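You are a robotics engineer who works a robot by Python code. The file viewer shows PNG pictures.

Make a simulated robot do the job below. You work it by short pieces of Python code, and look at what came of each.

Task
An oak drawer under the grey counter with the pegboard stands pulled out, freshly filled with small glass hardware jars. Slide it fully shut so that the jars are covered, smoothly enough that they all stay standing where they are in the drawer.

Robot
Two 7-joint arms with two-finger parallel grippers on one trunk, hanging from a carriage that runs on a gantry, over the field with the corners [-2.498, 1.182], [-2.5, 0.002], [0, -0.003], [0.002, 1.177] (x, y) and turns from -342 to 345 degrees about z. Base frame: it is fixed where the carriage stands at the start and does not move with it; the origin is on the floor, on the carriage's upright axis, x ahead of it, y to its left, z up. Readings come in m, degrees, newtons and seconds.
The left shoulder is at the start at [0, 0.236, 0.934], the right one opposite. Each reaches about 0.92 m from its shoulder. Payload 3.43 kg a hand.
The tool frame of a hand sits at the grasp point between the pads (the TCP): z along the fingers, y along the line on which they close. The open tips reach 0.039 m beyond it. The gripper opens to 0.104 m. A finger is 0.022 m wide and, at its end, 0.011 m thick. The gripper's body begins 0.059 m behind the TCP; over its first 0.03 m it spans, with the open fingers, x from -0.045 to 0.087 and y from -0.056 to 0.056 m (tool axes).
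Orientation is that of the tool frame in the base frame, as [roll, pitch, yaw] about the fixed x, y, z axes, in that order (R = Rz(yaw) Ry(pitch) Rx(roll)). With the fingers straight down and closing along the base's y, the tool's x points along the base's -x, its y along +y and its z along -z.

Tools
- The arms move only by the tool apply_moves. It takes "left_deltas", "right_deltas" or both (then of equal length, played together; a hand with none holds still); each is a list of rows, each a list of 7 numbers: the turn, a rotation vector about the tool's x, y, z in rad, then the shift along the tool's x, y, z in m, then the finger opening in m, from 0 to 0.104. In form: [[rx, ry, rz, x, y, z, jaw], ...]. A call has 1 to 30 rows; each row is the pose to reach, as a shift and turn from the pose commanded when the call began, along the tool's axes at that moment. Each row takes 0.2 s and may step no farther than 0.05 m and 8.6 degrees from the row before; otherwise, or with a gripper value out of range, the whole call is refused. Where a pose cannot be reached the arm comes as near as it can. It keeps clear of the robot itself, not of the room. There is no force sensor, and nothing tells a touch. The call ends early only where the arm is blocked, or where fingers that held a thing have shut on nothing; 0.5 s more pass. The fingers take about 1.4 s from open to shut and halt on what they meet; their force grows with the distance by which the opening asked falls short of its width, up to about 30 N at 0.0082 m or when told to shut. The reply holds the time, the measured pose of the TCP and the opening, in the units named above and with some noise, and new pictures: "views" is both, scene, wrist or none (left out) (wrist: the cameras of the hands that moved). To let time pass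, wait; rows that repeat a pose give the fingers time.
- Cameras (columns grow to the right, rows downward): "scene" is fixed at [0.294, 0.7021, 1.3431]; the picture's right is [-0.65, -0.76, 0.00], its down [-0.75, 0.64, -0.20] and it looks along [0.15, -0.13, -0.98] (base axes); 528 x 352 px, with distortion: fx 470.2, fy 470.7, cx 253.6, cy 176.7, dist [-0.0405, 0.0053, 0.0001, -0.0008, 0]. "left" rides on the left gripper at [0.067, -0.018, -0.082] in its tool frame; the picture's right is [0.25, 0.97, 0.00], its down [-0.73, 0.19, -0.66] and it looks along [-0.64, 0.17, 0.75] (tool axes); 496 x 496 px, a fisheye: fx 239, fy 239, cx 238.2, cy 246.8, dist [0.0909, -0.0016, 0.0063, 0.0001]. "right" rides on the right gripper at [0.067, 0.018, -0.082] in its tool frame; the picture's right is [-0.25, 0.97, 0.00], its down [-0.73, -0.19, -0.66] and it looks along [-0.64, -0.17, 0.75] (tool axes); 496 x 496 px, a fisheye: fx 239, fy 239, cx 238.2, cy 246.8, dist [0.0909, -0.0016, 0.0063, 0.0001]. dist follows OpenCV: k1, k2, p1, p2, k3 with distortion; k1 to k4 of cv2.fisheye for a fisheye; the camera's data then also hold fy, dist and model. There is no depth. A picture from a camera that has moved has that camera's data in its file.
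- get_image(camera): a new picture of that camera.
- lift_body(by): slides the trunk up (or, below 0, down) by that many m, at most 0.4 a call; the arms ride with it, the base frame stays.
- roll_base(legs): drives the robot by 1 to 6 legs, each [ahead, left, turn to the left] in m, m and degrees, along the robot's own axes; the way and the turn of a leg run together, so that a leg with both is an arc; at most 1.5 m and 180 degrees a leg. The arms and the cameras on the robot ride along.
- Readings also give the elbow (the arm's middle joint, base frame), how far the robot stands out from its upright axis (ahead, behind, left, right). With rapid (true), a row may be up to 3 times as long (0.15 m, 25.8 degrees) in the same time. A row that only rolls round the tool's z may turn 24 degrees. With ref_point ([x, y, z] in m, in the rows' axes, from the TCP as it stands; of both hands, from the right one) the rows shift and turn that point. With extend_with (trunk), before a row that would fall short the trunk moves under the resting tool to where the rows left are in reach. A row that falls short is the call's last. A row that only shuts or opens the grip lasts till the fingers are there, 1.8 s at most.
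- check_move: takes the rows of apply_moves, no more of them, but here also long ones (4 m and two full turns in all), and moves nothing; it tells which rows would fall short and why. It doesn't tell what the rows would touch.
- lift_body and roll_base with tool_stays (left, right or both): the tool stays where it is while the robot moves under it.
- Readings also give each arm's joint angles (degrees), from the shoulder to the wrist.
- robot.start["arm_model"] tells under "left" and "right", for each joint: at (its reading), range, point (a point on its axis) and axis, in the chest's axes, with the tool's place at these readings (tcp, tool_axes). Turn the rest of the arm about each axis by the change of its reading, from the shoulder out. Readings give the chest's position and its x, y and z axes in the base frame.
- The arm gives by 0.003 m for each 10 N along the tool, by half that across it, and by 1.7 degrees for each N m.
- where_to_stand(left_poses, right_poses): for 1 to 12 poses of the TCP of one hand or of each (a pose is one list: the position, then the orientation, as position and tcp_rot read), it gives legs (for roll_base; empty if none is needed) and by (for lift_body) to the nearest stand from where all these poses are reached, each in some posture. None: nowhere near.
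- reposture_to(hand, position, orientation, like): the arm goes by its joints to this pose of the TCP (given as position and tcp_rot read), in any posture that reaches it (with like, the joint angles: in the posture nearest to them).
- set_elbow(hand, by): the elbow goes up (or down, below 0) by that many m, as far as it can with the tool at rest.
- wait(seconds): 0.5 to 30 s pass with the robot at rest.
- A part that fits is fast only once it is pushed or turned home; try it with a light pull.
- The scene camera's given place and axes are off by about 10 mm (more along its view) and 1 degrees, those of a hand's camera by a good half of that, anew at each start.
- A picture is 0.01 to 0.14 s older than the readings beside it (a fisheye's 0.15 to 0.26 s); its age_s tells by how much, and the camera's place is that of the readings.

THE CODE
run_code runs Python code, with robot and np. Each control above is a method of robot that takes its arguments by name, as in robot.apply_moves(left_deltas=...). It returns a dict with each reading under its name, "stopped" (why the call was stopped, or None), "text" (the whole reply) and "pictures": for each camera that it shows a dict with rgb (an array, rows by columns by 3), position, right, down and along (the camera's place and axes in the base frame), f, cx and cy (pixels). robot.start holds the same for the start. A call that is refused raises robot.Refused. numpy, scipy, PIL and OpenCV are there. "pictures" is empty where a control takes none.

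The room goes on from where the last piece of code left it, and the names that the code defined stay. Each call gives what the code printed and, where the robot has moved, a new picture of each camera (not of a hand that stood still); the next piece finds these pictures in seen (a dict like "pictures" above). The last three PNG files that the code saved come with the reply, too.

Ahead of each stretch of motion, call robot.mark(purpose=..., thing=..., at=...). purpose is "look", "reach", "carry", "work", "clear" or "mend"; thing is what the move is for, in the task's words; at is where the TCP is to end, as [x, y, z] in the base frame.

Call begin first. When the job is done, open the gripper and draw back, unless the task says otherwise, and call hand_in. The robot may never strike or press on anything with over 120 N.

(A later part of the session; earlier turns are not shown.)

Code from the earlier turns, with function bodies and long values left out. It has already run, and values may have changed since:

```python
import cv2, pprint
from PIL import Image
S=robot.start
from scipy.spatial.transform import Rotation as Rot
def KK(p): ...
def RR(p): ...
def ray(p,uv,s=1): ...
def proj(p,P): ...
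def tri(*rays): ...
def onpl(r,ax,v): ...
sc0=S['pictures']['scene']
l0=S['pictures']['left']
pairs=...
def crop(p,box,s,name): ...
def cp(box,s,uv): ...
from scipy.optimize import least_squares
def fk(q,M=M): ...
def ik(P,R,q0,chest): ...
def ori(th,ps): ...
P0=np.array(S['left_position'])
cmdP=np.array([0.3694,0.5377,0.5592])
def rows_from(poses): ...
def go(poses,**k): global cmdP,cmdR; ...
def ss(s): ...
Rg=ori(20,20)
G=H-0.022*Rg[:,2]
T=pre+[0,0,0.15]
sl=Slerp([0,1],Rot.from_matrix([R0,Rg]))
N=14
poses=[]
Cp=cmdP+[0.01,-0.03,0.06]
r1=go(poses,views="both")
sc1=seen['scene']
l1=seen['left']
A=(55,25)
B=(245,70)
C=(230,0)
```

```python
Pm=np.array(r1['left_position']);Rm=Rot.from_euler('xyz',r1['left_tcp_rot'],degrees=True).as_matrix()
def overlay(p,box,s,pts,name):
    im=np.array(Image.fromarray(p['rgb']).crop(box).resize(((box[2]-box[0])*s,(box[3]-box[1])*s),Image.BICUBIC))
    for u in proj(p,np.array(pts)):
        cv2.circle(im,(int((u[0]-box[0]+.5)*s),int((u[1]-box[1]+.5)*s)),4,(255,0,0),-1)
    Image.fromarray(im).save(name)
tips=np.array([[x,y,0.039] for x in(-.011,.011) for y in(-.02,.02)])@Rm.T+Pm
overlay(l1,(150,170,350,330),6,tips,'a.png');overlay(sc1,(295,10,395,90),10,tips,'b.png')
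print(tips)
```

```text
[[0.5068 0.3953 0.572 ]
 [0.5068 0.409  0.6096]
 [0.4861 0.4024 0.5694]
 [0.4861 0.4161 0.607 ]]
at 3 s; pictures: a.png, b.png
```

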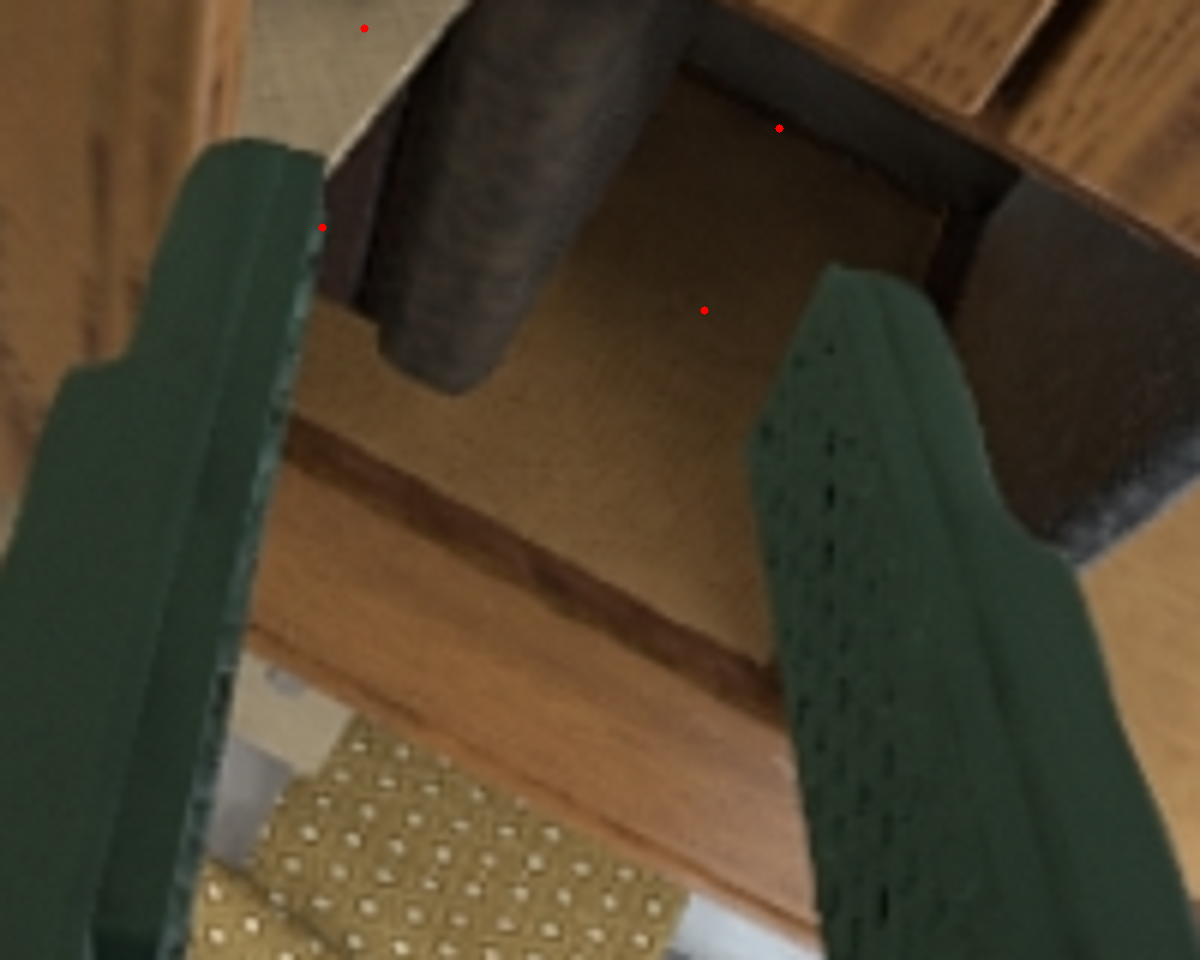

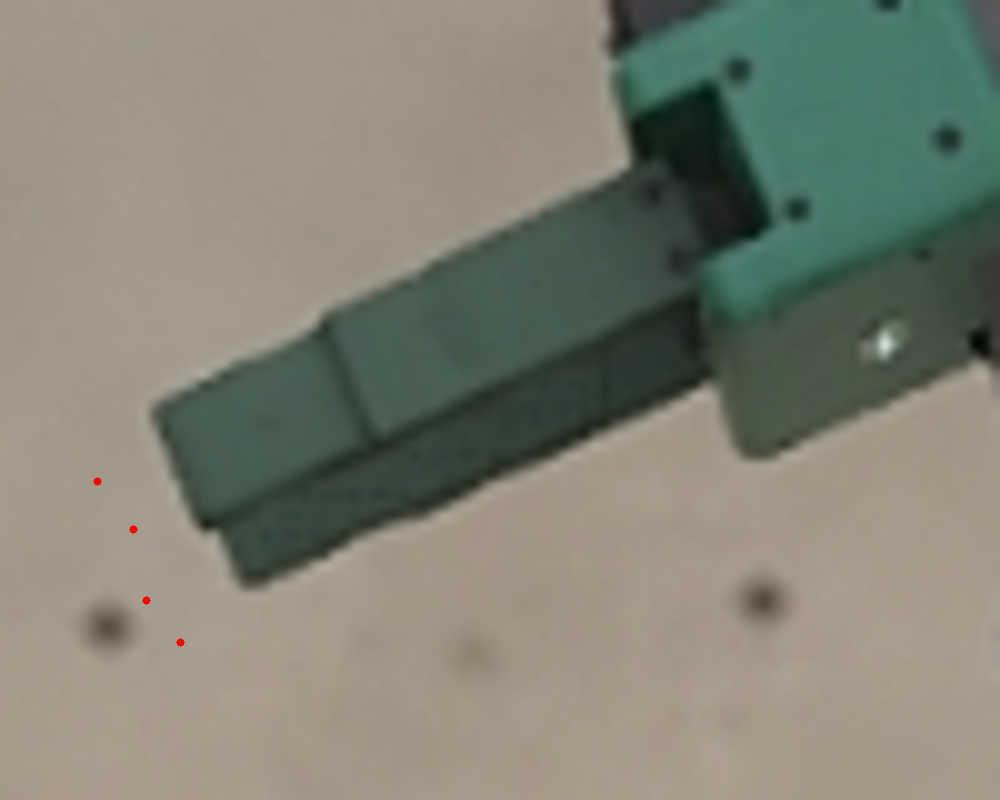

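```python
def toolray(r,P,R): return R.T@(r[0]-P),R.T@r[1]
A=(150,170)
for u,x in [((835,264),.011),((750,432),-.011),((325,155),.011)]:
    print(onpl(toolray(ray(l1,cp(A,6,u)),Pm,Rm),0,x))
Rs=Rot.from_euler('xyz',S['left_tcp_rot'],degrees=True).as_matrix()
for u,x in [((1003,647),.011),((958,725),-.011),((443,522),.011),((442,620),-.011),((1168,953),.011),((1075,1033),-.011)]:
    print('open',onpl(toolray(ray(l0,u,3),P0,Rs),0,x))
B=(295,10)
for u,y in [((152,410),.028),((203,528),.024),((250,590),-.026)]:
    print('scene',onpl(toolray(ray(sc1,cp(B,10,u)),Pm,Rm),1,y))
```

```text
[0.011  0.0216 0.0161]
[-0.011   0.0227  0.0203]
[ 0.011  -0.0207  0.0148]
open [0.011  0.0549 0.0305]
open [-0.011   0.0568  0.0332]
open [ 0.011  -0.0495  0.0292]
open [-0.011  -0.0498  0.0323]
open [ 0.011   0.0577 -0.0376]
open [-0.011   0.0584 -0.0373]
scene [-0.0158  0.028   0.0258]
scene [0.0049 0.024  0.0256]
scene [ 0.0063 -0.026   0.0246]
at 3 s; pictures: none, as the robot has not moved
```

```python
robot.mark(purpose="reach",thing="handle of the open oak drawer",at=[0.513,0.437,0.427])
r2=robot.lift_body(by=-0.15);print(r2['text'])
cmdP=cmdP+[0,0,-0.15]
```

```text
time_s: 5.6
left_position: [0.484, 0.3707, 0.4516]
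left_tcp_rot: [109.0, 6.7, 161.1]
left_grip_width: 0.0405
left_joint angles: [-7.5, -6.9, 14.5, 96.2, 81.9, 98.3, 139.4]
left_elbow: [0.0382, 0.2323, 0.4681]
right_position: [0.4758, 0.0192, 0.444]
right_tcp_rot: [179.9, 0.0, -179.9]
right_grip_width: 0.1042
right_joint angles: [-28.2, 28.5, 0.4, 88.6, 107.9, 161.7, 136.1]
right_elbow: [0.1641, -0.1472, 0.5189]
trunk travel left (down, up): [-0.037, 0.603]
robot x, y, heading: [-0.0004, -0.0042, -0.0]
stands out: [0.539, 0.097, 0.41, 0.332]
chest position: [0.0004, -0.0003, 0.7839]
chest axes: [[1.0, 0.0, 0.0001], [0.0, 1.0, 0.0], [-0.0001, 0.0, 1.0]]
at 6 s; pictures: scene, right, left
```

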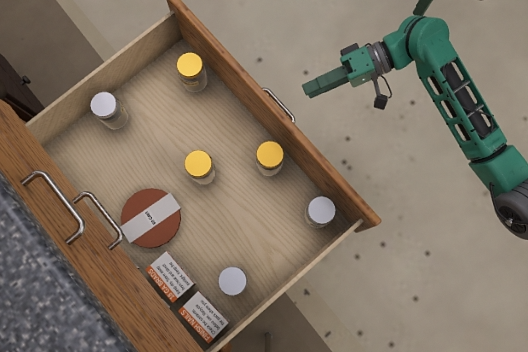

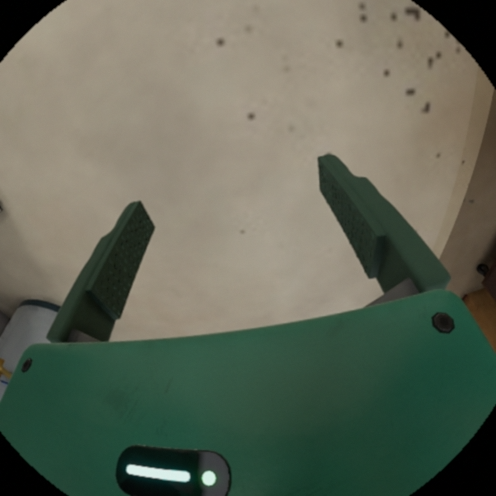

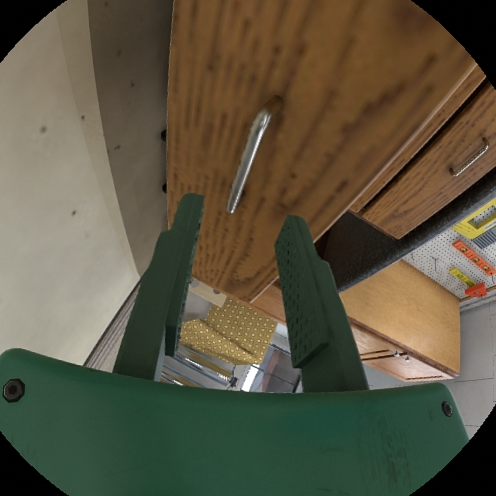

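```python
sc2=seen['scene'];l2=seen['left']
crop(l2,(205,85,305,225),8,'a.png');crop(sc2,(250,50,350,130),10,'b.png');crop(l2,(340,60,496,250),6,'c.png')
```

```text
at 6 s; pictures: a.png, b.png, c.png
```

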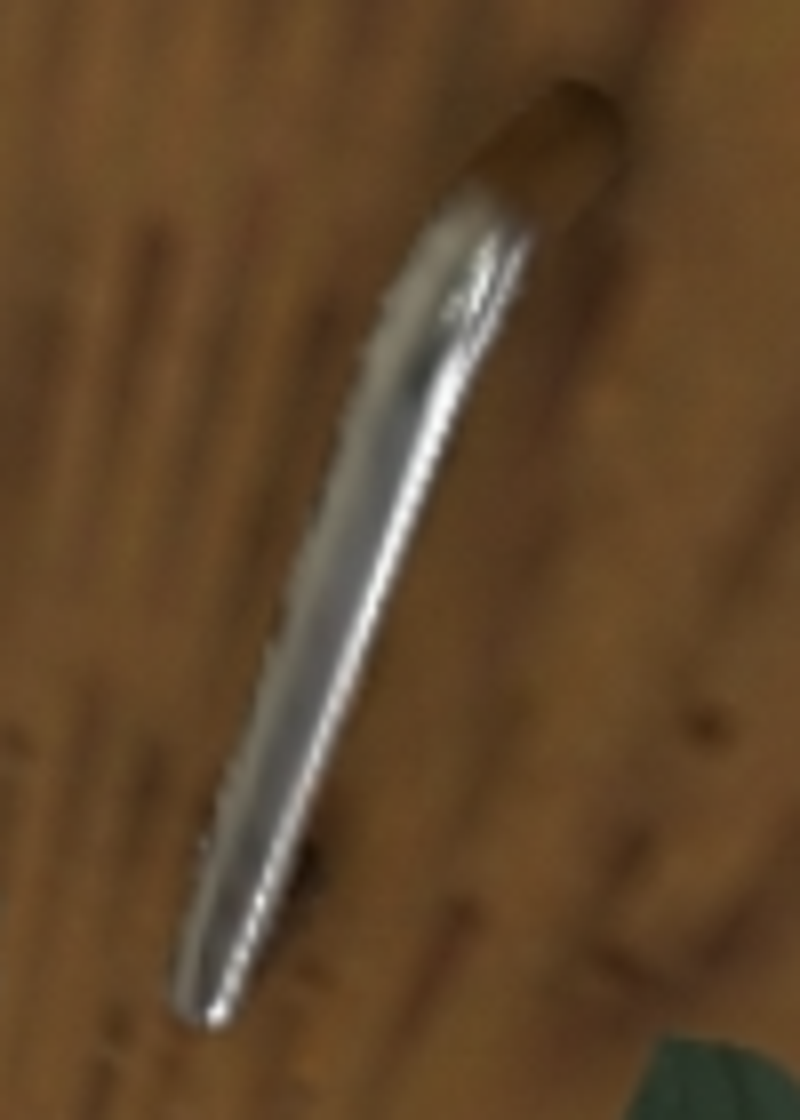

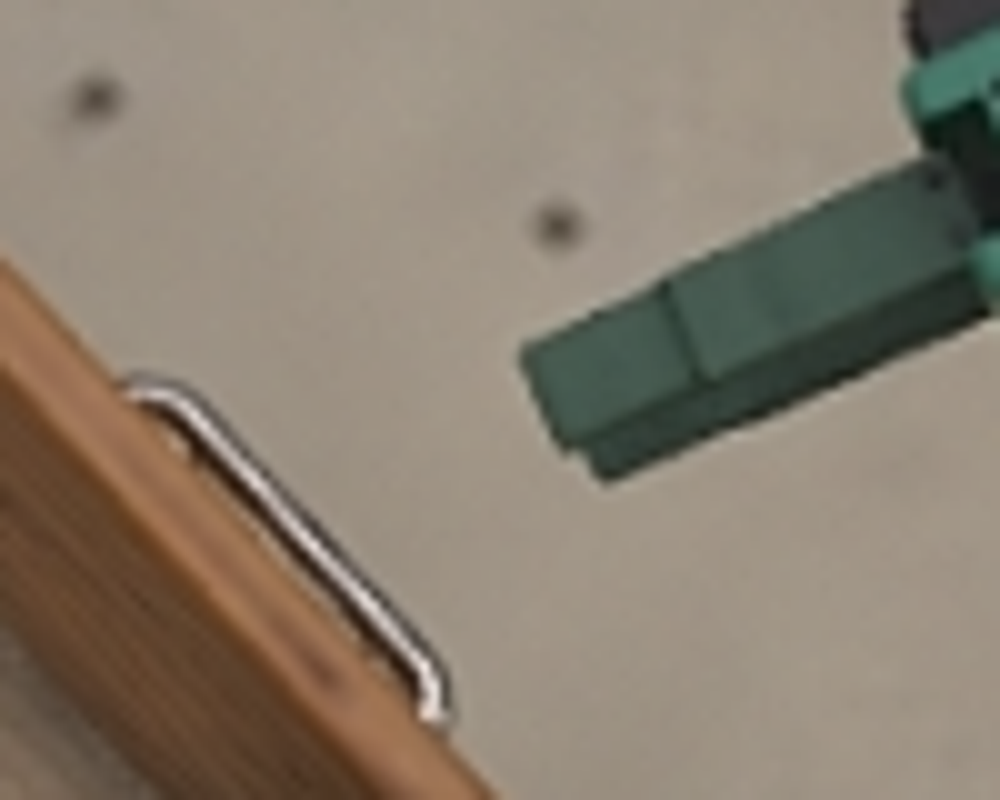

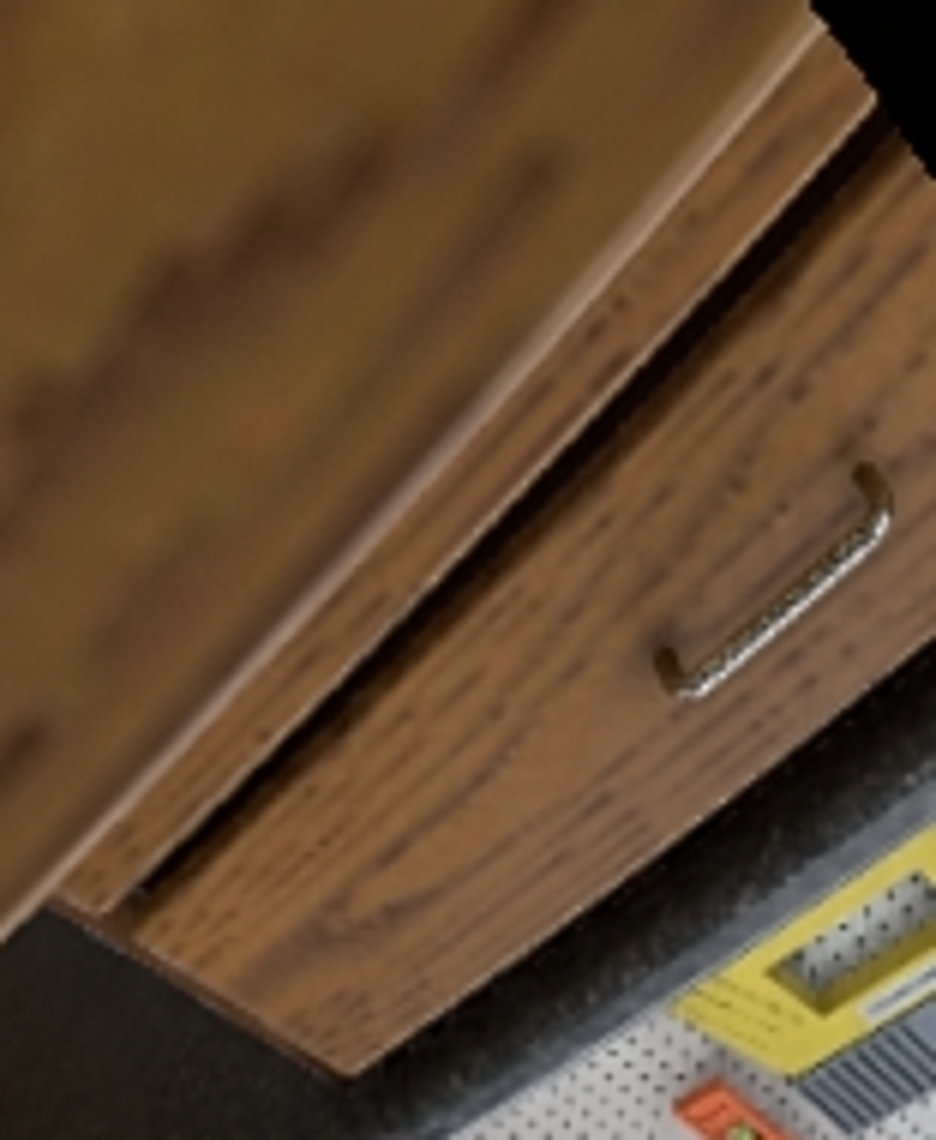

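```python
A1=(55,25);A2=(205,85);B1=(245,70);C1=(230,0);C2=(340,60)
obs={k:[('s',cp((0,0),3,a)),('l0',cp((0,0),3,b))] for k,(a,b) in pairs.items() if k not in('floorcorner',)}
obs['knot']=[('l1',cp(A1,8,(668,662))),('l2',cp(A2,8,(708,722)))]
obs['nfoot']=[('l1',cp(A1,8,(412,165))),('l2',cp(A2,8,(578,125)))]
obs['nbend']=[('s',cp(B1,12,(580,590))),('l1',cp(A1,8,(232,262))),('l2',cp(A2,8,(452,290)))]
obs['fbend']=[('s',cp(B1,12,(245,232))),('l1',cp(A1,8,(365,978))),('l2',cp(A2,8,(207,1000)))]
obs['tffoot']=[('s',cp((0,0),3,(70,550))),('l1',cp(C1,5,(853,675))),('l2',cp(C2,6,(666,657)))]
obs['tnfoot']=[('s',cp((0,0),3,(203,727))),('l1',cp(C1,5,(1000,490))),('l2',cp(C2,6,(866,473)))]
obs['tfbend']=[('s',cp((0,0),3,(120,520))),('l1',cp(C1,5,(863,695))),('l2',cp(C2,6,(690,689)))]
obs['tnbend']=[('s',cp((0,0),3,(246,680))),('l1',cp(C1,5,(1008,517))),('l2',cp(C2,6,(880,517)))]
obs['c1']=[('l1',cp(C1,5,(412,943))),('l2',cp(C2,6,(102,912)))]
obs['c2']=[('l1',cp(C1,5,(645,1087))),('l2',cp(C2,6,(347,1075)))]
cams={'s':sc0,'l0':l0,'l1':l1,'l2':l2}
def poseof(r): return np.array(r['left_position']),Rot.from_euler('xyz',r['left_tcp_rot'],degrees=True).as_matrix()
def corr(p,e):
    R=RR(p);q=dict(p);q['position']=p['position']+R@e[:3];R2=R@Rot.from_rotvec(e[3:]).as_matrix()
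    q['right'],q['down'],q['along']=R2.T;return q
names=list(obs)
X0=np.array([tri(*[ray(cams[c],u) for c,u in obs[n]])[0] for n in names])
P1,R1=poseof(r1);P2,R2=poseof(r2)
def res(x):
    es,el,zt,zo=x[:6],x[6:12],x[12],x[13];X=x[14:].reshape(-1,3)
    cc={k:corr(v,es if k=='s' else el) for k,v in cams.items()}
    r=[es/np.r_[.007,.007,.012,.012,.012,.012],el/np.r_[.004,.004,.004,.007,.007,.007]]
    for n,P in zip(names,X):
        for c,u in obs[n]: r.append((proj(cc[c],P)[0]-u)/(0.5 if c=='s' else 1.0))
    for Pq,Rq,B,us in[(P1,R1,(295,10),[(152,410),(203,528),(250,590)]),(P2,R2,(250,50),[(520,350),(565,450),(605,487)])]:
        for t,u in zip([[-.011,.027,zt],[.011,.024,zt],[.011,-.027,zt]],us): r.append((proj(cc['s'],Pq+Rq@t)[0]-cp(B,10,u))/0.6)
    for t,u in [([.011,.0203,zt],(835,264)),([-.011,.0203,zt],(750,432)),([.011,-.0203,zt],(325,155))]:
        r.append((proj(cc['l1'],P1+R1@t)[0]-cp((150,170),6,u))/2)
    for t,u in [([.011,.052,zo],(1003,647)),([-.011,.052,zo],(958,725)),([.011,-.052,zo],(443,522)),([-.011,-.052,zo],(442,620))]:
        r.append((proj(cc['l0'],P0+Rs@t)[0]-cp((0,0),3,u))/2)
    return np.concatenate(r)
sol=least_squares(res,np.r_[np.zeros(12),.02,.035,X0.ravel()],loss='soft_l1',x_scale=0.01)
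x=sol.x;es,el=x[:6],x[6:12];print(es,el,x[12:14],np.sqrt((sol.fun**2).mean()),abs(sol.fun).max())
XX=dict(zip(names,x[14:].reshape(-1,3)))
for n,p0 in zip(names,X0): print(n,XX[n],p0)
scc=corr(sc0,es)
z=XX['junction'][2]
print('far side', onpl(ray(scc,(516,37),3),2,z), onpl(ray(scc,(82,377),3),2,z))
print('near side', onpl(ray(scc,cp((290,160),8,(572,482))),2,z), onpl(ray(scc,(632,1052),3),2,z))
z=0.505
print('front outer',onpl(ray(scc,cp((290,160),8,(735,480))),2,z),onpl(ray(scc,cp((150,0),8,(250,0))),2,z))
print([onpl(ray(corr(l0,el),u,3),2,z) for u in [(462,0),(418,400),(420,830),(452,1130)]])
```

```text
[-0.0003  0.0035 -0.0174 -0.003  -0.0038  0.0215] [-0.0017 -0.0024  0.0018  0.0087 -0.0059  0.0205] [0.0241 0.0354] 0.7593853700264637 3.138065707306424
w_front [0.293  0.5364 0.4416] [0.2973 0.5342 0.4781]
y_front [0.4415 0.5375 0.4503] [0.4412 0.5369 0.4604]
y_mid [0.5241 0.6568 0.4476] [0.5178 0.6537 0.4597]
y_far [0.6976 0.5337 0.4462] [0.6896 0.5389 0.4589]
w_far [0.7492 0.7227 0.4458] [0.7335 0.7223 0.4594]
w_rear [0.3059 0.756  0.451 ] [0.3052 0.743  0.4634]
junction [0.798  0.4893 0.4716] [0.7875 0.4977 0.4849]
knot [0.5145 0.4728 0.458 ] [0.5157 0.4693 0.461 ]
nfoot [0.4643 0.4735 0.4247] [0.4659 0.4694 0.4269]
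nbend [0.4687 0.4482 0.4244] [0.4714 0.4446 0.427 ]
fbend [0.558  0.4465 0.4241] [0.5609 0.444  0.4274]
tffoot [0.5639 0.8567 0.7852] [0.5586 0.8499 0.7806]
tnfoot [0.4672 0.8585 0.7865] [0.4631 0.8508 0.7793]
tfbend [0.5597 0.8329 0.7859] [0.5549 0.8262 0.7821]
tnbend [0.4706 0.8335 0.7868] [0.4666 0.8263 0.7803]
c1 [0.8376 0.8843 0.699 ] [0.8356 0.8819 0.7026]
c2 [0.8515 0.8928 0.8723] [0.846  0.8923 0.8755]
far side [0.8005 0.4909 0.4716] [0.8036 0.8636 0.4716]
near side [0.228  0.4984 0.4716] [0.2384 0.8652 0.4716]
front outer [0.2058 0.4781 0.505 ] [0.7903 0.4676 0.505 ]
[array([0.2759, 0.4744, 0.505 ]), array([0.3432, 0.4737, 0.505 ]), array([0.4624, 0.4724, 0.505 ]), array([0.722 , 0.4696, 0.505 ])]
at 6 s; pictures: none, as the robot has not moved
```

```python
H=np.array([0.514,0.443,0.4255]);G=H-0.004*Rg[:,2]
robot.mark(purpose="reach",thing="handle of the open oak drawer",at=[float(v) for v in G])
N=7;poses=[(cmdP+(G-cmdP)*ss(i/N),Rg,0.04-0.016*min(1,i/5)) for i in range(1,N+1)]
r3=go(poses,views="both")
l3=robot.get_image(camera='left')['pictures']['left'];sc3=robot.get_image(camera='scene')['pictures']['scene']
crop(l3,(120,60,380,400),4,'a.png');crop(sc3,(240,50,340,140),10,'b.png')
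```

```text
time_s: 7.6
left_position: [0.512, 0.4408, 0.4271]
left_tcp_rot: [109.1, 6.6, 161.2]
left_grip_width: 0.024
left_joint angles: [1.9, -1.5, 12.0, 89.2, 89.0, 85.3, 144.9]
left_elbow: [0.0605, 0.2397, 0.4697]
right_position: [0.476, 0.0192, 0.4441]
right_tcp_rot: [179.9, 0.0, -179.9]
right_grip_width: 0.1042
right_joint angles: [-28.2, 28.6, 0.4, 88.5, 107.8, 161.7, 136.0]
right_elbow: [0.1641, -0.1472, 0.5189]
left joints allow a turn about the tool's z of: [320.0, -20.0]
trunk travel left (down, up): [-0.037, 0.603]
robot x, y, heading: [-0.0004, -0.0042, -0.0]
stands out: [0.539, 0.097, 0.473, 0.332]
chest position: [0.0003, -0.0003, 0.7838]
chest axes: [[1.0, 0.0, 0.0], [0.0, 1.0, 0.0], [0.0, 0.0, 1.0]]
cmd [0.5126 0.4395 0.4268]
at 8 s; pictures: scene, left, a.png, b.png
```

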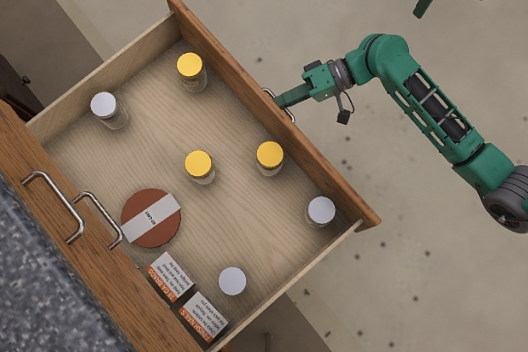

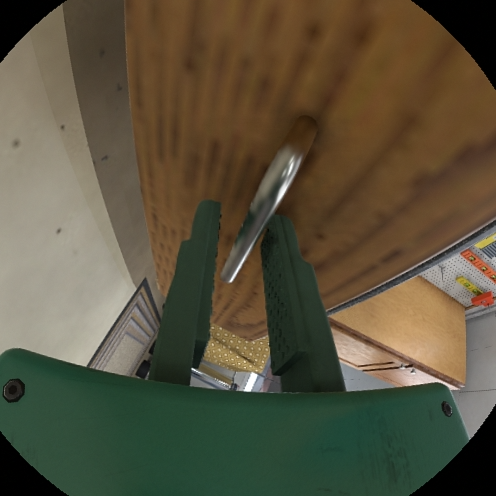

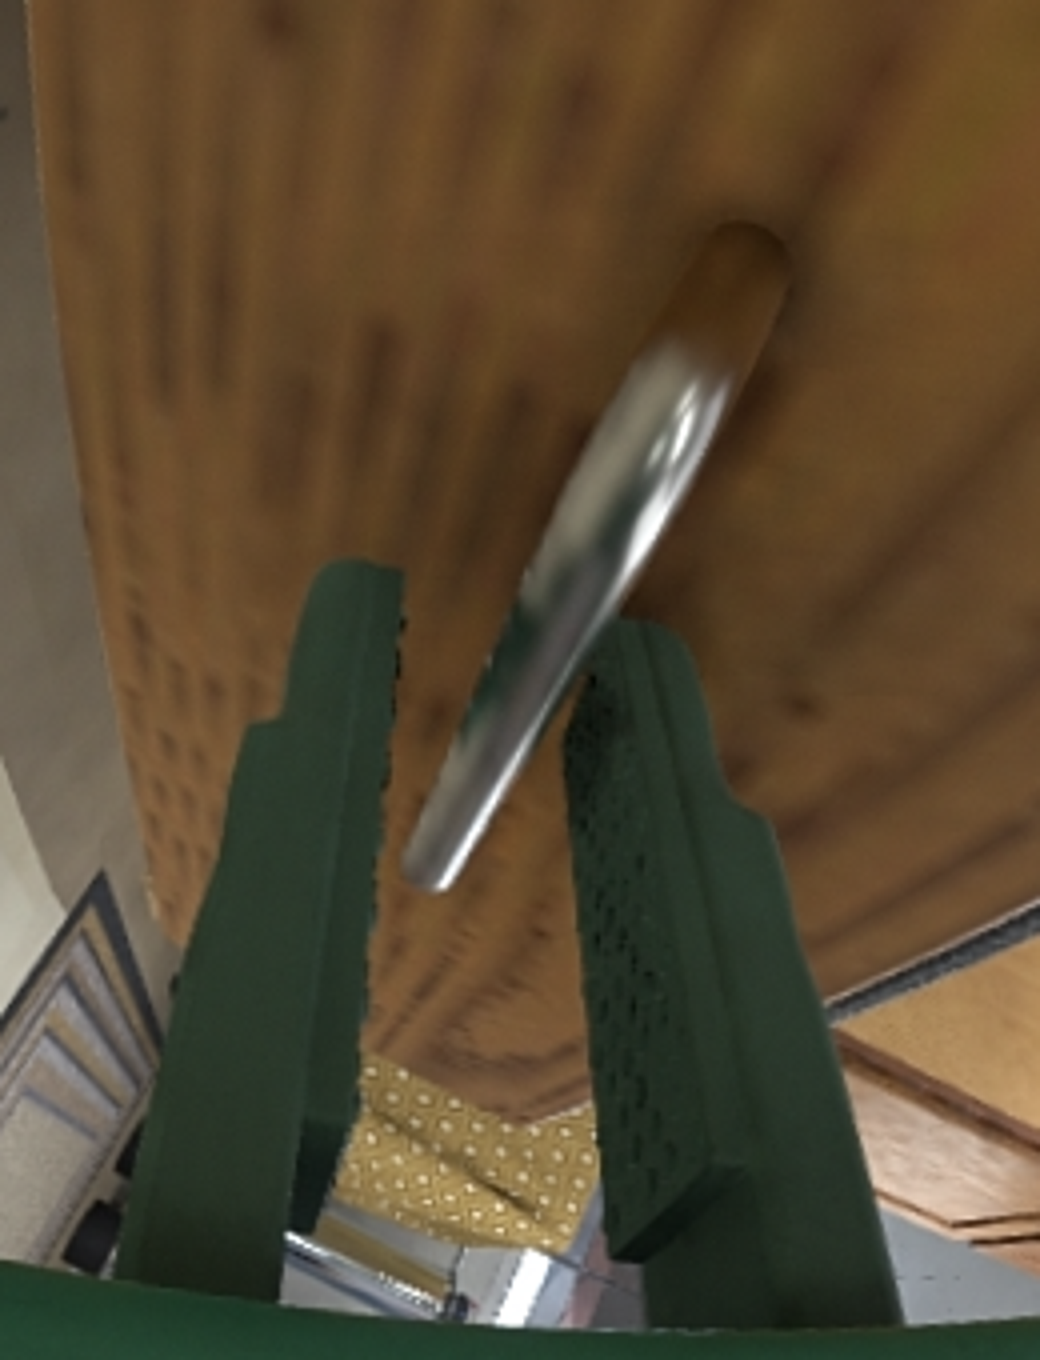

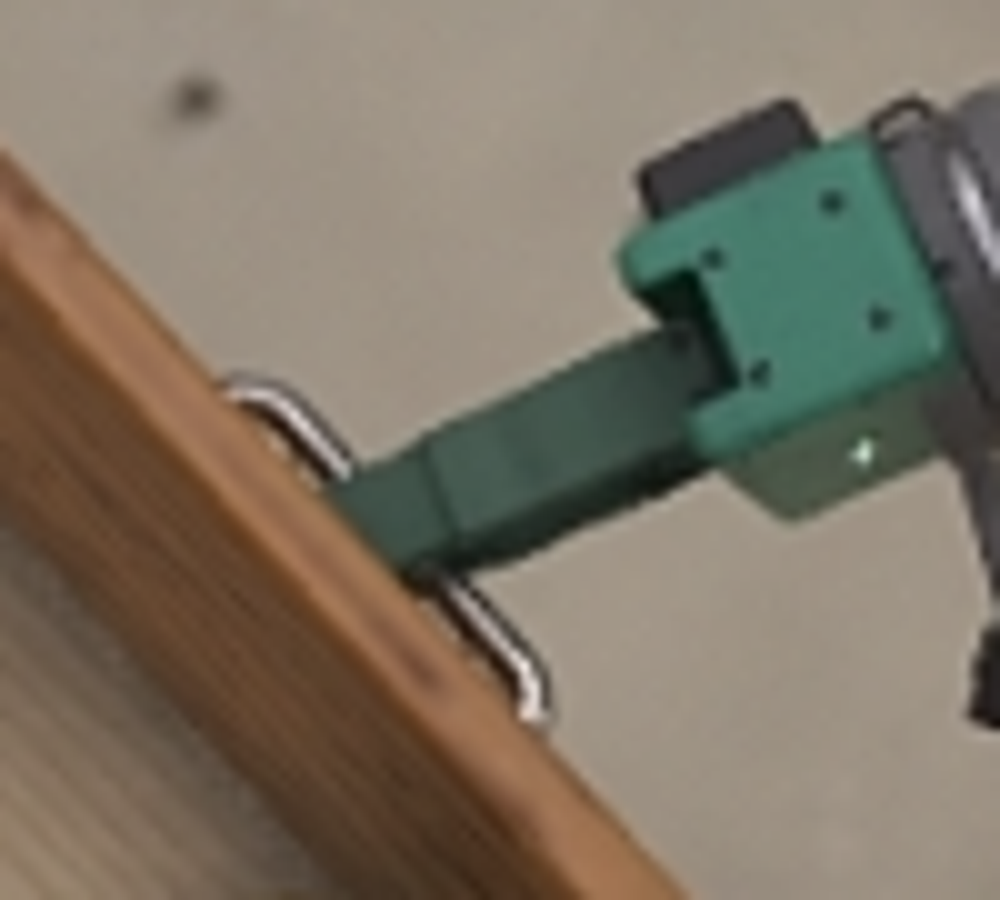

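```python
P3,R3=poseof(r3);A3=(120,60)
for nm,e in(('raw',np.zeros(6)),('ba',el)):
    c1,c2,c3=[corr(p,e) for p in(l1,l2,l3)]
    print(nm)
    for u,xx in [((403,570),.011),((562,745),-.011)]: print(' tip',onpl(toolray(ray(c3,cp(A3,4,u)),P3,R3),0,xx))
    out={}
    for n,u in [('knot',(800,705)),('nfoot',(748,258)),('nbend',(630,460)),('fbend',(428,868))]:
        o=dict(obs[n]);Pq,er=tri(ray(c1,o['l1']),ray(c2,o['l2']),ray(c3,cp(A3,4,u)));out[n]=Pq;print(' ',n,Pq,np.array(er))
    mid=(out['nbend']+out['fbend'])/2-[0,.003,0];print('  bar in tool',R3.T@(mid-P3))
```

```text
raw
 tip [ 0.011  -0.0129  0.0126]
 tip [-0.011   0.0134  0.0145]
  knot [0.5151 0.4694 0.4613] [0.0027 0.0017 0.0011]
  nfoot [0.4651 0.4694 0.4272] [0.0029 0.0014 0.0016]
  nbend [0.47   0.4442 0.4269] [0.0005 0.0014 0.0009]
  fbend [0.5607 0.4437 0.428 ] [0.0021 0.0015 0.0007]
  bar in tool [-0.0031  0.0004  0.0011]
ba
 tip [ 0.011  -0.0151  0.018 ]
 tip [-0.011   0.0109  0.0188]
  knot [0.5145 0.4721 0.4582] [0.0002 0.0008 0.0007]
  nfoot [0.4643 0.4732 0.4249] [0.0004 0.0006 0.0002]
  nbend [0.4689 0.4472 0.4244] [0.0021 0.0005 0.0026]
  fbend [0.5584 0.4465 0.424 ] [0.0003 0.0005 0.0007]
  bar in tool [-0.0002 -0.0017  0.0042]
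at 8 s; pictures: none, as the robot has not moved
```

```python
G2=cmdP+0.005*Rg[:,2]
robot.mark(purpose="reach",thing="handle of the open oak drawer",at=[float(v) for v in G2])
r4=go([(G2,Rg,0.016),(G2,Rg,0.0)],views="both")
l4=robot.get_image(camera='left')['pictures']['left'];sc4=robot.get_image(camera='scene')['pictures']['scene']
crop(l4,(120,60,380,400),4,'a.png');crop(sc4,(240,50,340,140),10,'b.png')
print(robot.check_move(left_deltas=rows_from([(cmdP+[0,d,0],Rg,0) for d in np.linspace(.03,.395,13)]))['text'])
```

```text
time_s: 8.6
left_position: [0.5142, 0.4463, 0.4252]
left_tcp_rot: [108.7, 6.8, 161.1]
left_grip_width: 0.0089
left_joint angles: [2.6, -1.0, 11.7, 88.5, 89.2, 84.2, 145.7]
left_elbow: [0.064, 0.2384, 0.4727]
right_position: [0.4746, 0.0197, 0.444]
right_tcp_rot: [179.9, 0.0, -179.9]
right_grip_width: 0.1042
right_joint angles: [-28.2, 28.6, 0.4, 88.5, 107.9, 161.7, 136.0]
right_elbow: [0.1641, -0.1472, 0.5189]
left joints allow a turn about the tool's z of: [320.0, -20.0]
trunk travel left (down, up): [-0.037, 0.603]
robot x, y, heading: [-0.0004, -0.0041, -0.0]
stands out: [0.539, 0.097, 0.474, 0.331]
chest position: [0.0001, 0.0015, 0.7839]
chest axes: [[1.0, 0.0001, 0.0001], [-0.0001, 1.0, 0.0005], [-0.0001, -0.0005, 1.0]]
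cmd [0.5143 0.4439 0.4252]
every row is in reach
at 9 s; pictures: scene, left, a.png, b.png
```

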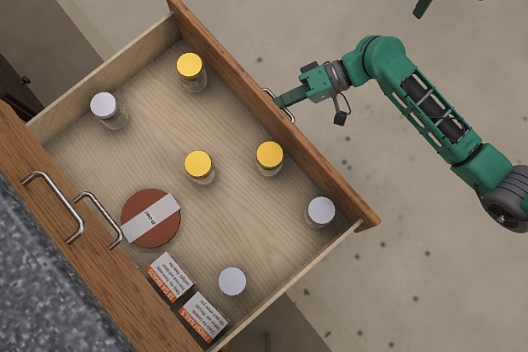

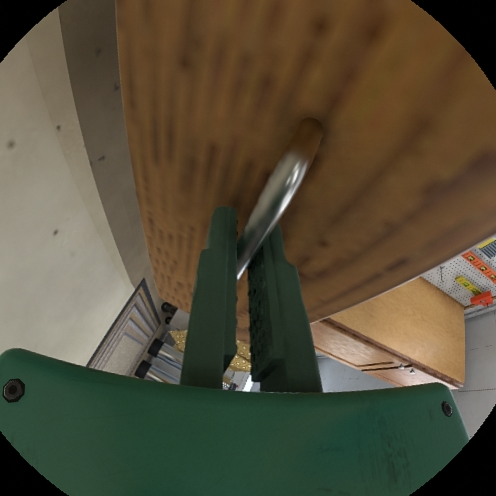

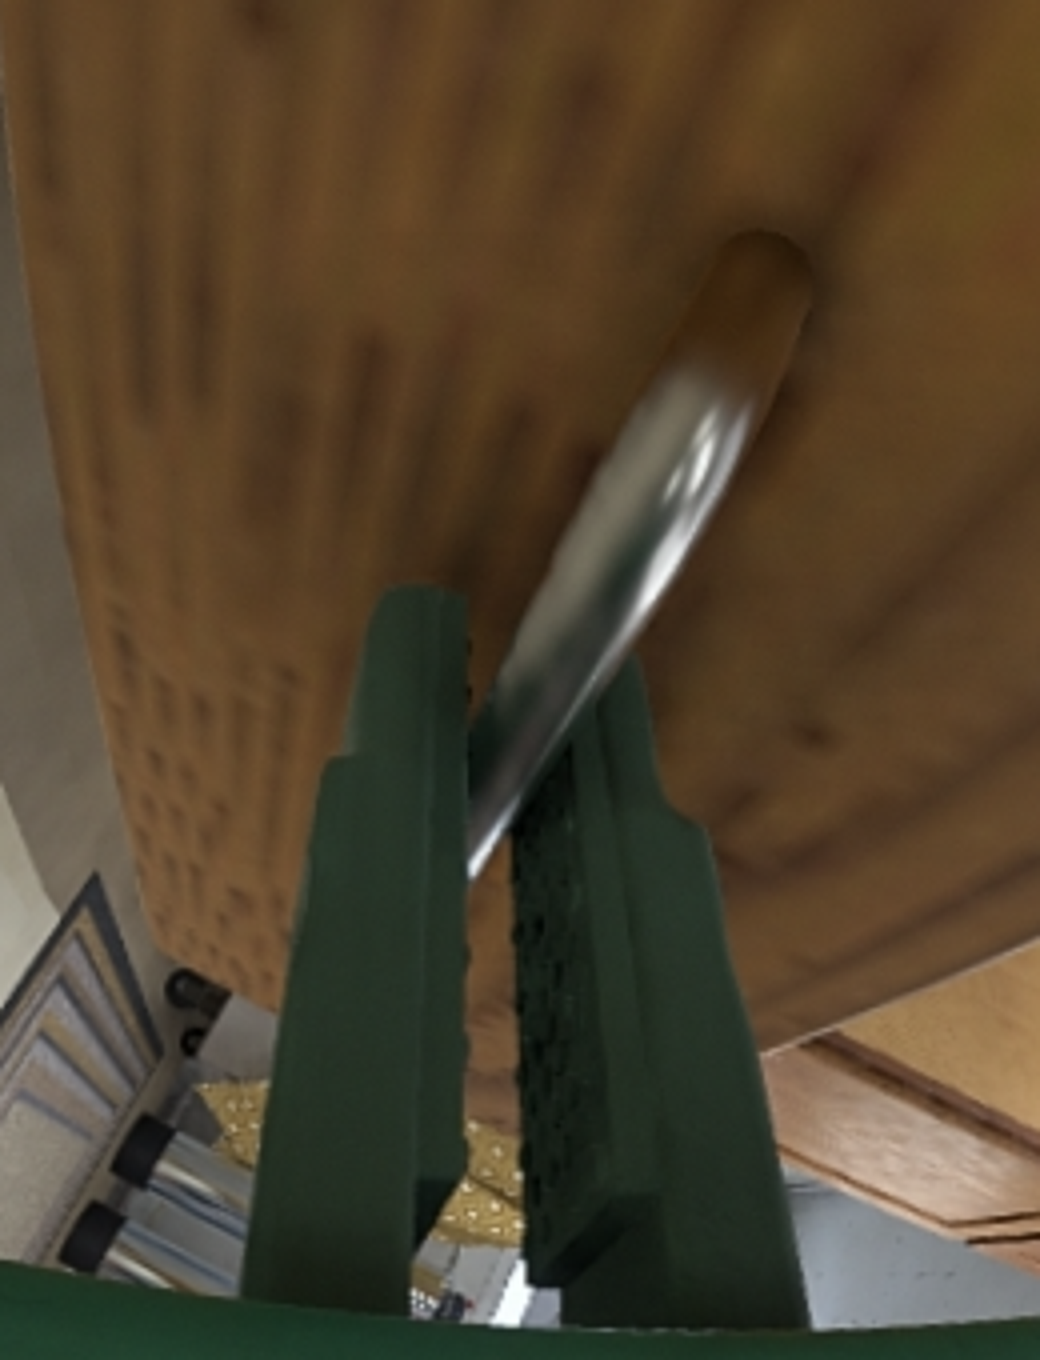

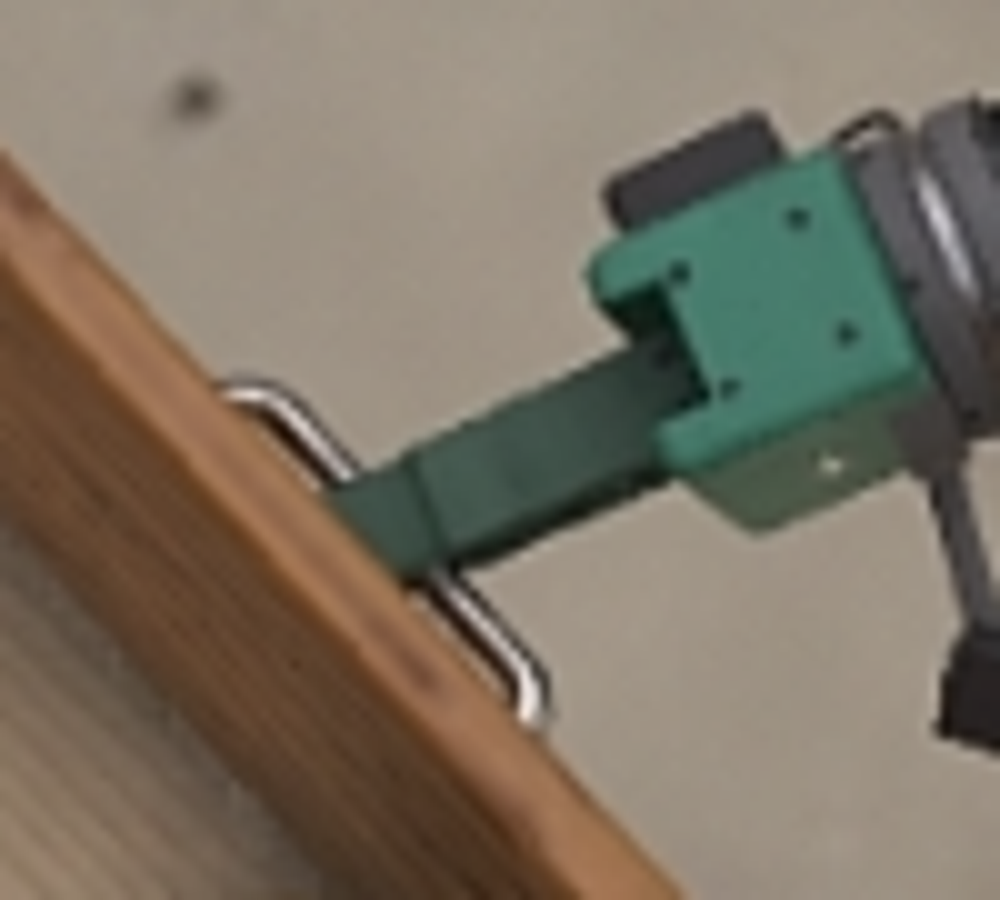

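```python
Gs=cmdP.copy()
robot.mark(purpose="work",thing="oak drawer with the jars",at=[float(v) for v in Gs+[0,0.385,0]])
N=22
r5=go([(Gs+np.array([0,0.27,0])*ss(i/N),Rg,0.0) for i in range(1,N+1)],views="both")
sc5=robot.get_image(camera='scene')['pictures']['scene']
crop(sc5,(0,40,330,352),4,'b.png')
```

```text
time_s: 13.3
left_position: [0.5159, 0.7123, 0.4255]
left_tcp_rot: [108.8, 7.0, 161.0]
left_grip_width: 0.0089
left_joint angles: [33.3, 16.4, 8.8, 69.9, 112.5, 49.0, 143.6]
left_elbow: [0.1248, 0.314, 0.4984]
right_position: [0.4768, 0.0189, 0.4452]
right_tcp_rot: [179.9, 0.0, -179.9]
right_grip_width: 0.1042
right_joint angles: [-28.2, 28.6, 0.4, 88.5, 107.8, 161.7, 136.0]
right_elbow: [0.1641, -0.1472, 0.5189]
left joints allow a turn about the tool's z of: [340.0, -30.0]
trunk travel left (down, up): [-0.037, 0.603]
robot x, y, heading: [-0.0004, -0.0042, -0.0]
stands out: [0.54, 0.098, 0.741, 0.332]
chest position: [0.0002, -0.0008, 0.7844]
chest axes: [[1.0, 0.0, 0.0004], [0.0, 1.0, -0.0004], [-0.0004, 0.0004, 1.0]]
cmd [0.5143 0.7139 0.4252]
at 13 s; pictures: scene, left, b.png
```

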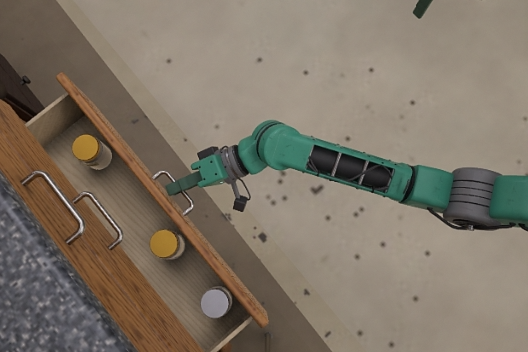

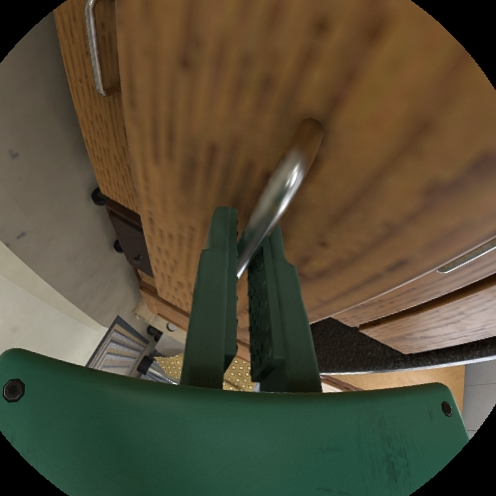

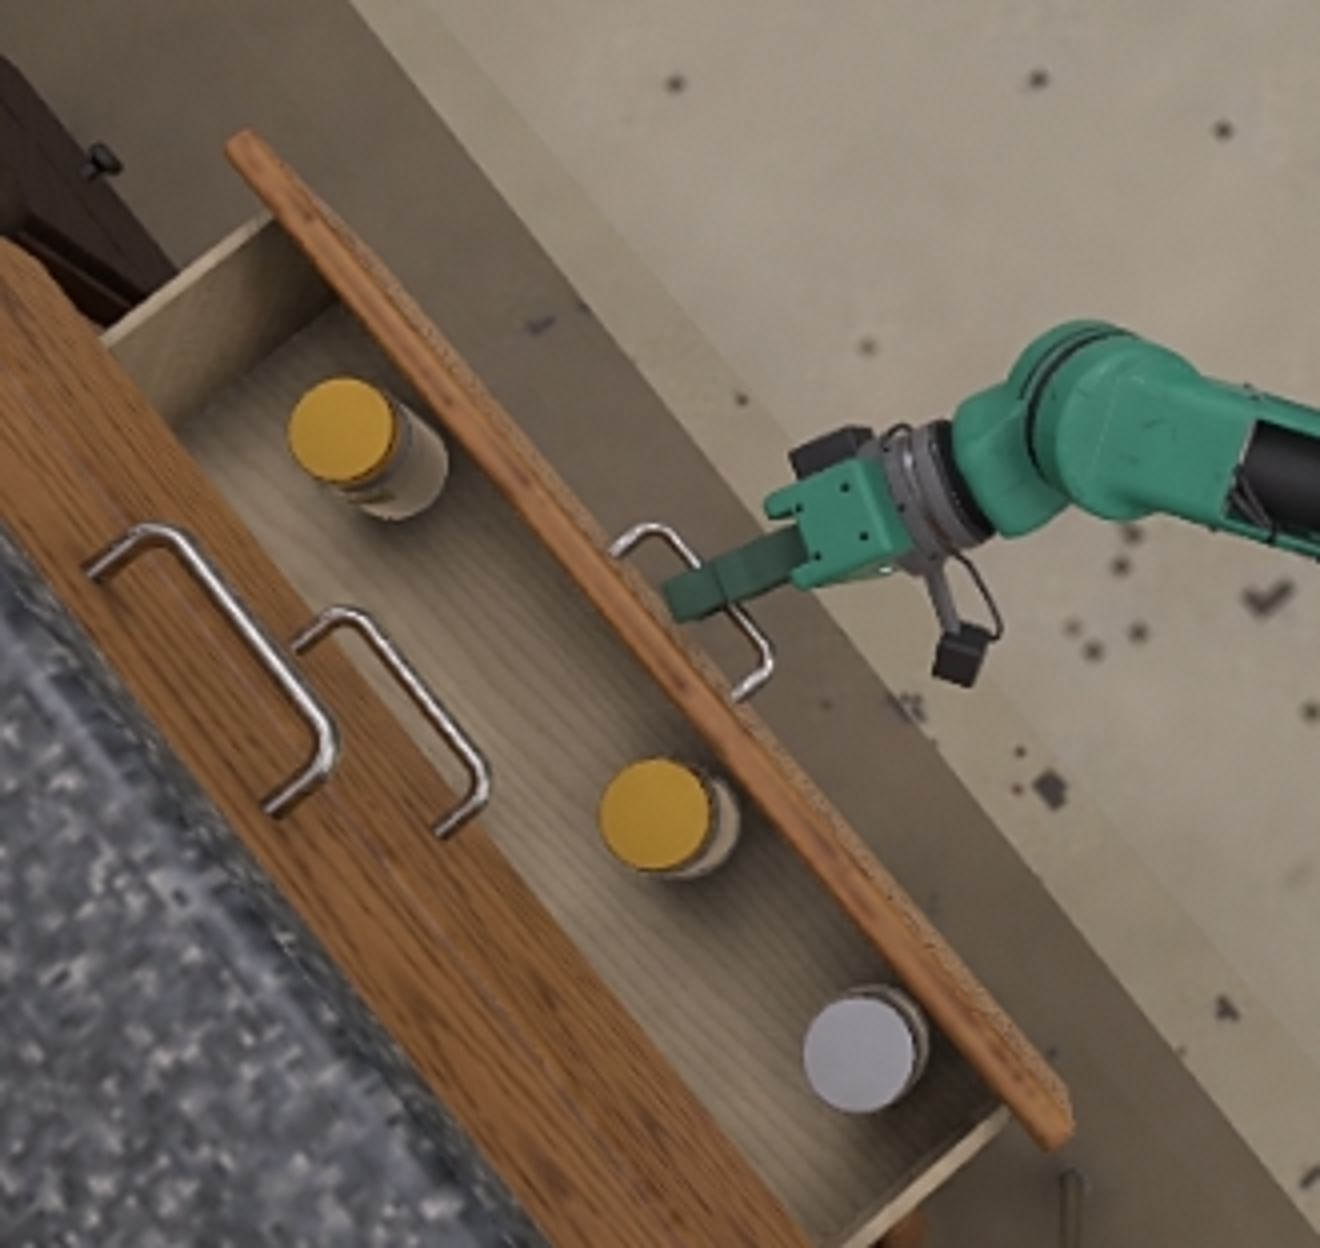

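```python
l5=seen['left'];D=(0,40)
for nm,c,zl,zt in(('raw',sc0,.459,.515),('ba',scc,.448,.505)):
    print(nm)
    for a,b in [((964,630),(859,1054)),((811,463),(654,814)),((569,193),(341,429))]:
        print('  jar shift',onpl(ray(c,cp(D,4,b)),2,zl)-onpl(ray(c,a,3),2,zl))
    print('  front corner shift',onpl(ray(c,cp(D,4,(1050,1152))),2,zt)-onpl(ray(c,cp((290,160),8,(685,527))),2,zt))
    print('  outer top edge',[onpl(ray(c,cp(D,4,u)),2,zt) for u in[(250,128),(1076,1132)]])
    print('  upper drawer bottom edge',[onpl(ray(c,cp(D,4,u)),2,zt+.018) for u in[(150,398),(560,910),(800,1232)]])
    print('  handle',onpl(ray(c,cp(D,4,(657,528))),2,zl-.024),onpl(ray(c,cp(D,4,(767,664))),2,zl-.024))
crop(l5,(60,0,160,120),8,'a.png');crop(l5,(396,210,496,310),8,'c.png')
```

```text
raw
  jar shift [-0.0015  0.2628  0.    ]
  jar shift [-0.0004  0.2639  0.    ]
  jar shift [-0.0024  0.2639  0.    ]
  front corner shift [-0.0019  0.2645  0.    ]
  outer top edge [array([0.8111, 0.7389, 0.515 ]), array([0.2123, 0.738 , 0.515 ])]
  upper drawer bottom edge [array([0.7233, 0.8485, 0.533 ]), array([0.4245, 0.845 , 0.533 ]), array([0.2574, 0.8497, 0.533 ])]
  handle [0.556 0.712 0.435] [0.4681 0.713  0.435 ]
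ba
  jar shift [0.0039 0.2707 0.    ]
  jar shift [0.0055 0.272  0.    ]
  jar shift [0.0041 0.2722 0.    ]
  front corner shift [0.0034 0.2724 0.    ]
  outer top edge [array([0.8268, 0.7408, 0.505 ]), array([0.2079, 0.7524, 0.505 ])]
  upper drawer bottom edge [array([0.7391, 0.856 , 0.523 ]), array([0.4294, 0.8585, 0.523 ]), array([0.2567, 0.8669, 0.523 ])]
  handle [0.5621 0.719  0.424 ] [0.4714 0.7219 0.424 ]
at 13 s; pictures: a.png, c.png
```

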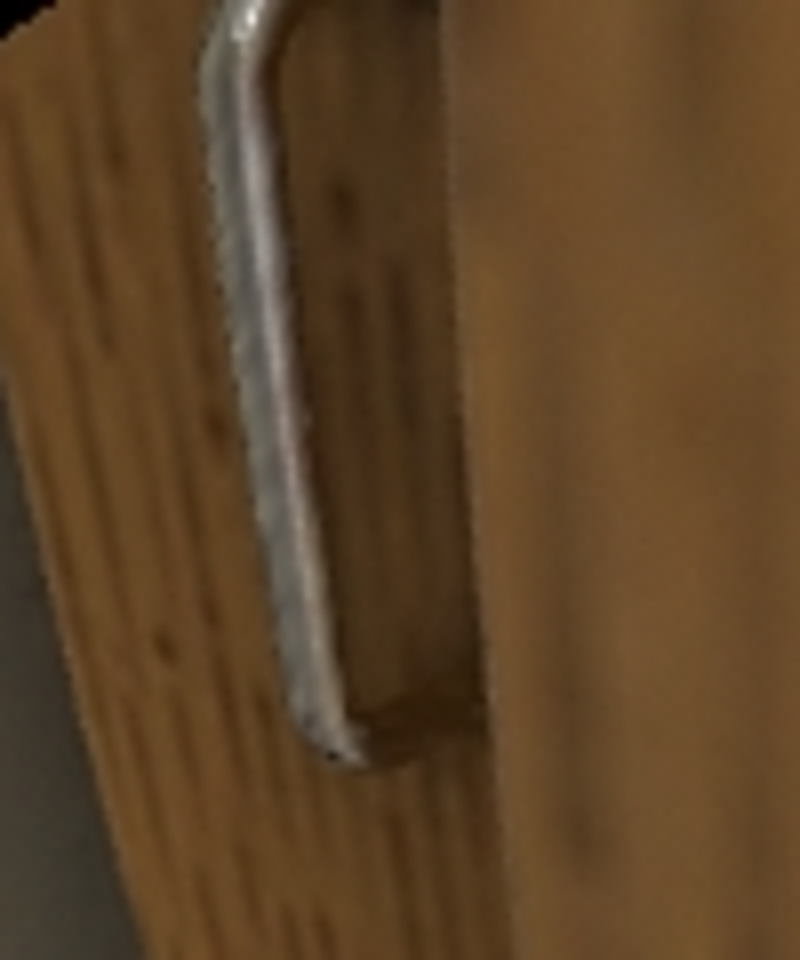

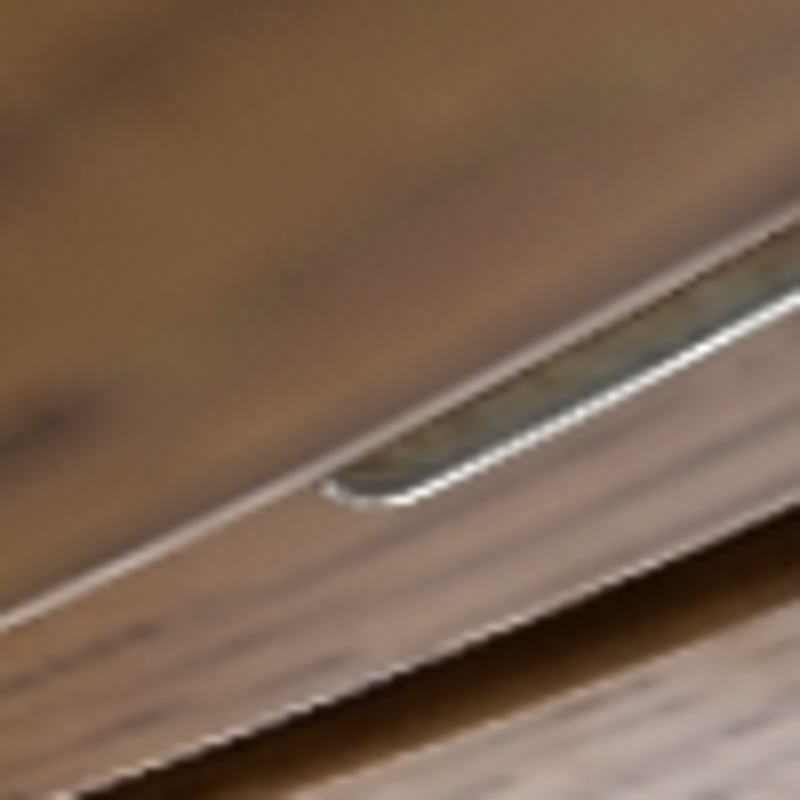

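```python
E=np.array([0.5163,0.829,0.4252]);a=cmdP.copy()
robot.mark(purpose="work",thing="oak drawer with the jars",at=[float(v) for v in E])
N=16
def tail(s): return 6*s**2-8*s**3+3*s**4
r6=go([(a+(E-a)*tail(i/N),Rg,0.0) for i in range(1,N)],views="both")
sc6=robot.get_image(camera='scene')['pictures']['scene']
crop(sc6,(0,70,280,352),4,'b.png')
```

```text
time_s: 16.5
left_position: [0.5148, 0.8276, 0.4267]
left_tcp_rot: [108.7, 6.9, 161.1]
left_grip_width: 0.0089
left_joint angles: [42.3, 35.3, 2.8, 49.6, 115.0, 35.4, 149.1]
left_elbow: [0.1631, 0.3842, 0.55]
right_position: [0.4758, 0.018, 0.4455]
right_tcp_rot: [179.9, 0.0, -179.9]
right_grip_width: 0.1042
right_joint angles: [-28.2, 28.6, 0.4, 88.6, 107.9, 161.7, 136.0]
right_elbow: [0.1641, -0.1472, 0.5189]
left joints allow a turn about the tool's z of: [350.0, -20.0]
trunk travel left (down, up): [-0.037, 0.603]
robot x, y, heading: [-0.0004, -0.0043, -0.0]
stands out: [0.539, 0.1, 0.854, 0.333]
chest position: [0.0002, -0.0016, 0.7846]
chest axes: [[1.0, -0.0001, -0.0001], [0.0001, 1.0, -0.0008], [0.0001, 0.0008, 1.0]]
cmd [0.5163 0.8289 0.4252]
at 17 s; pictures: scene, left, b.png
```

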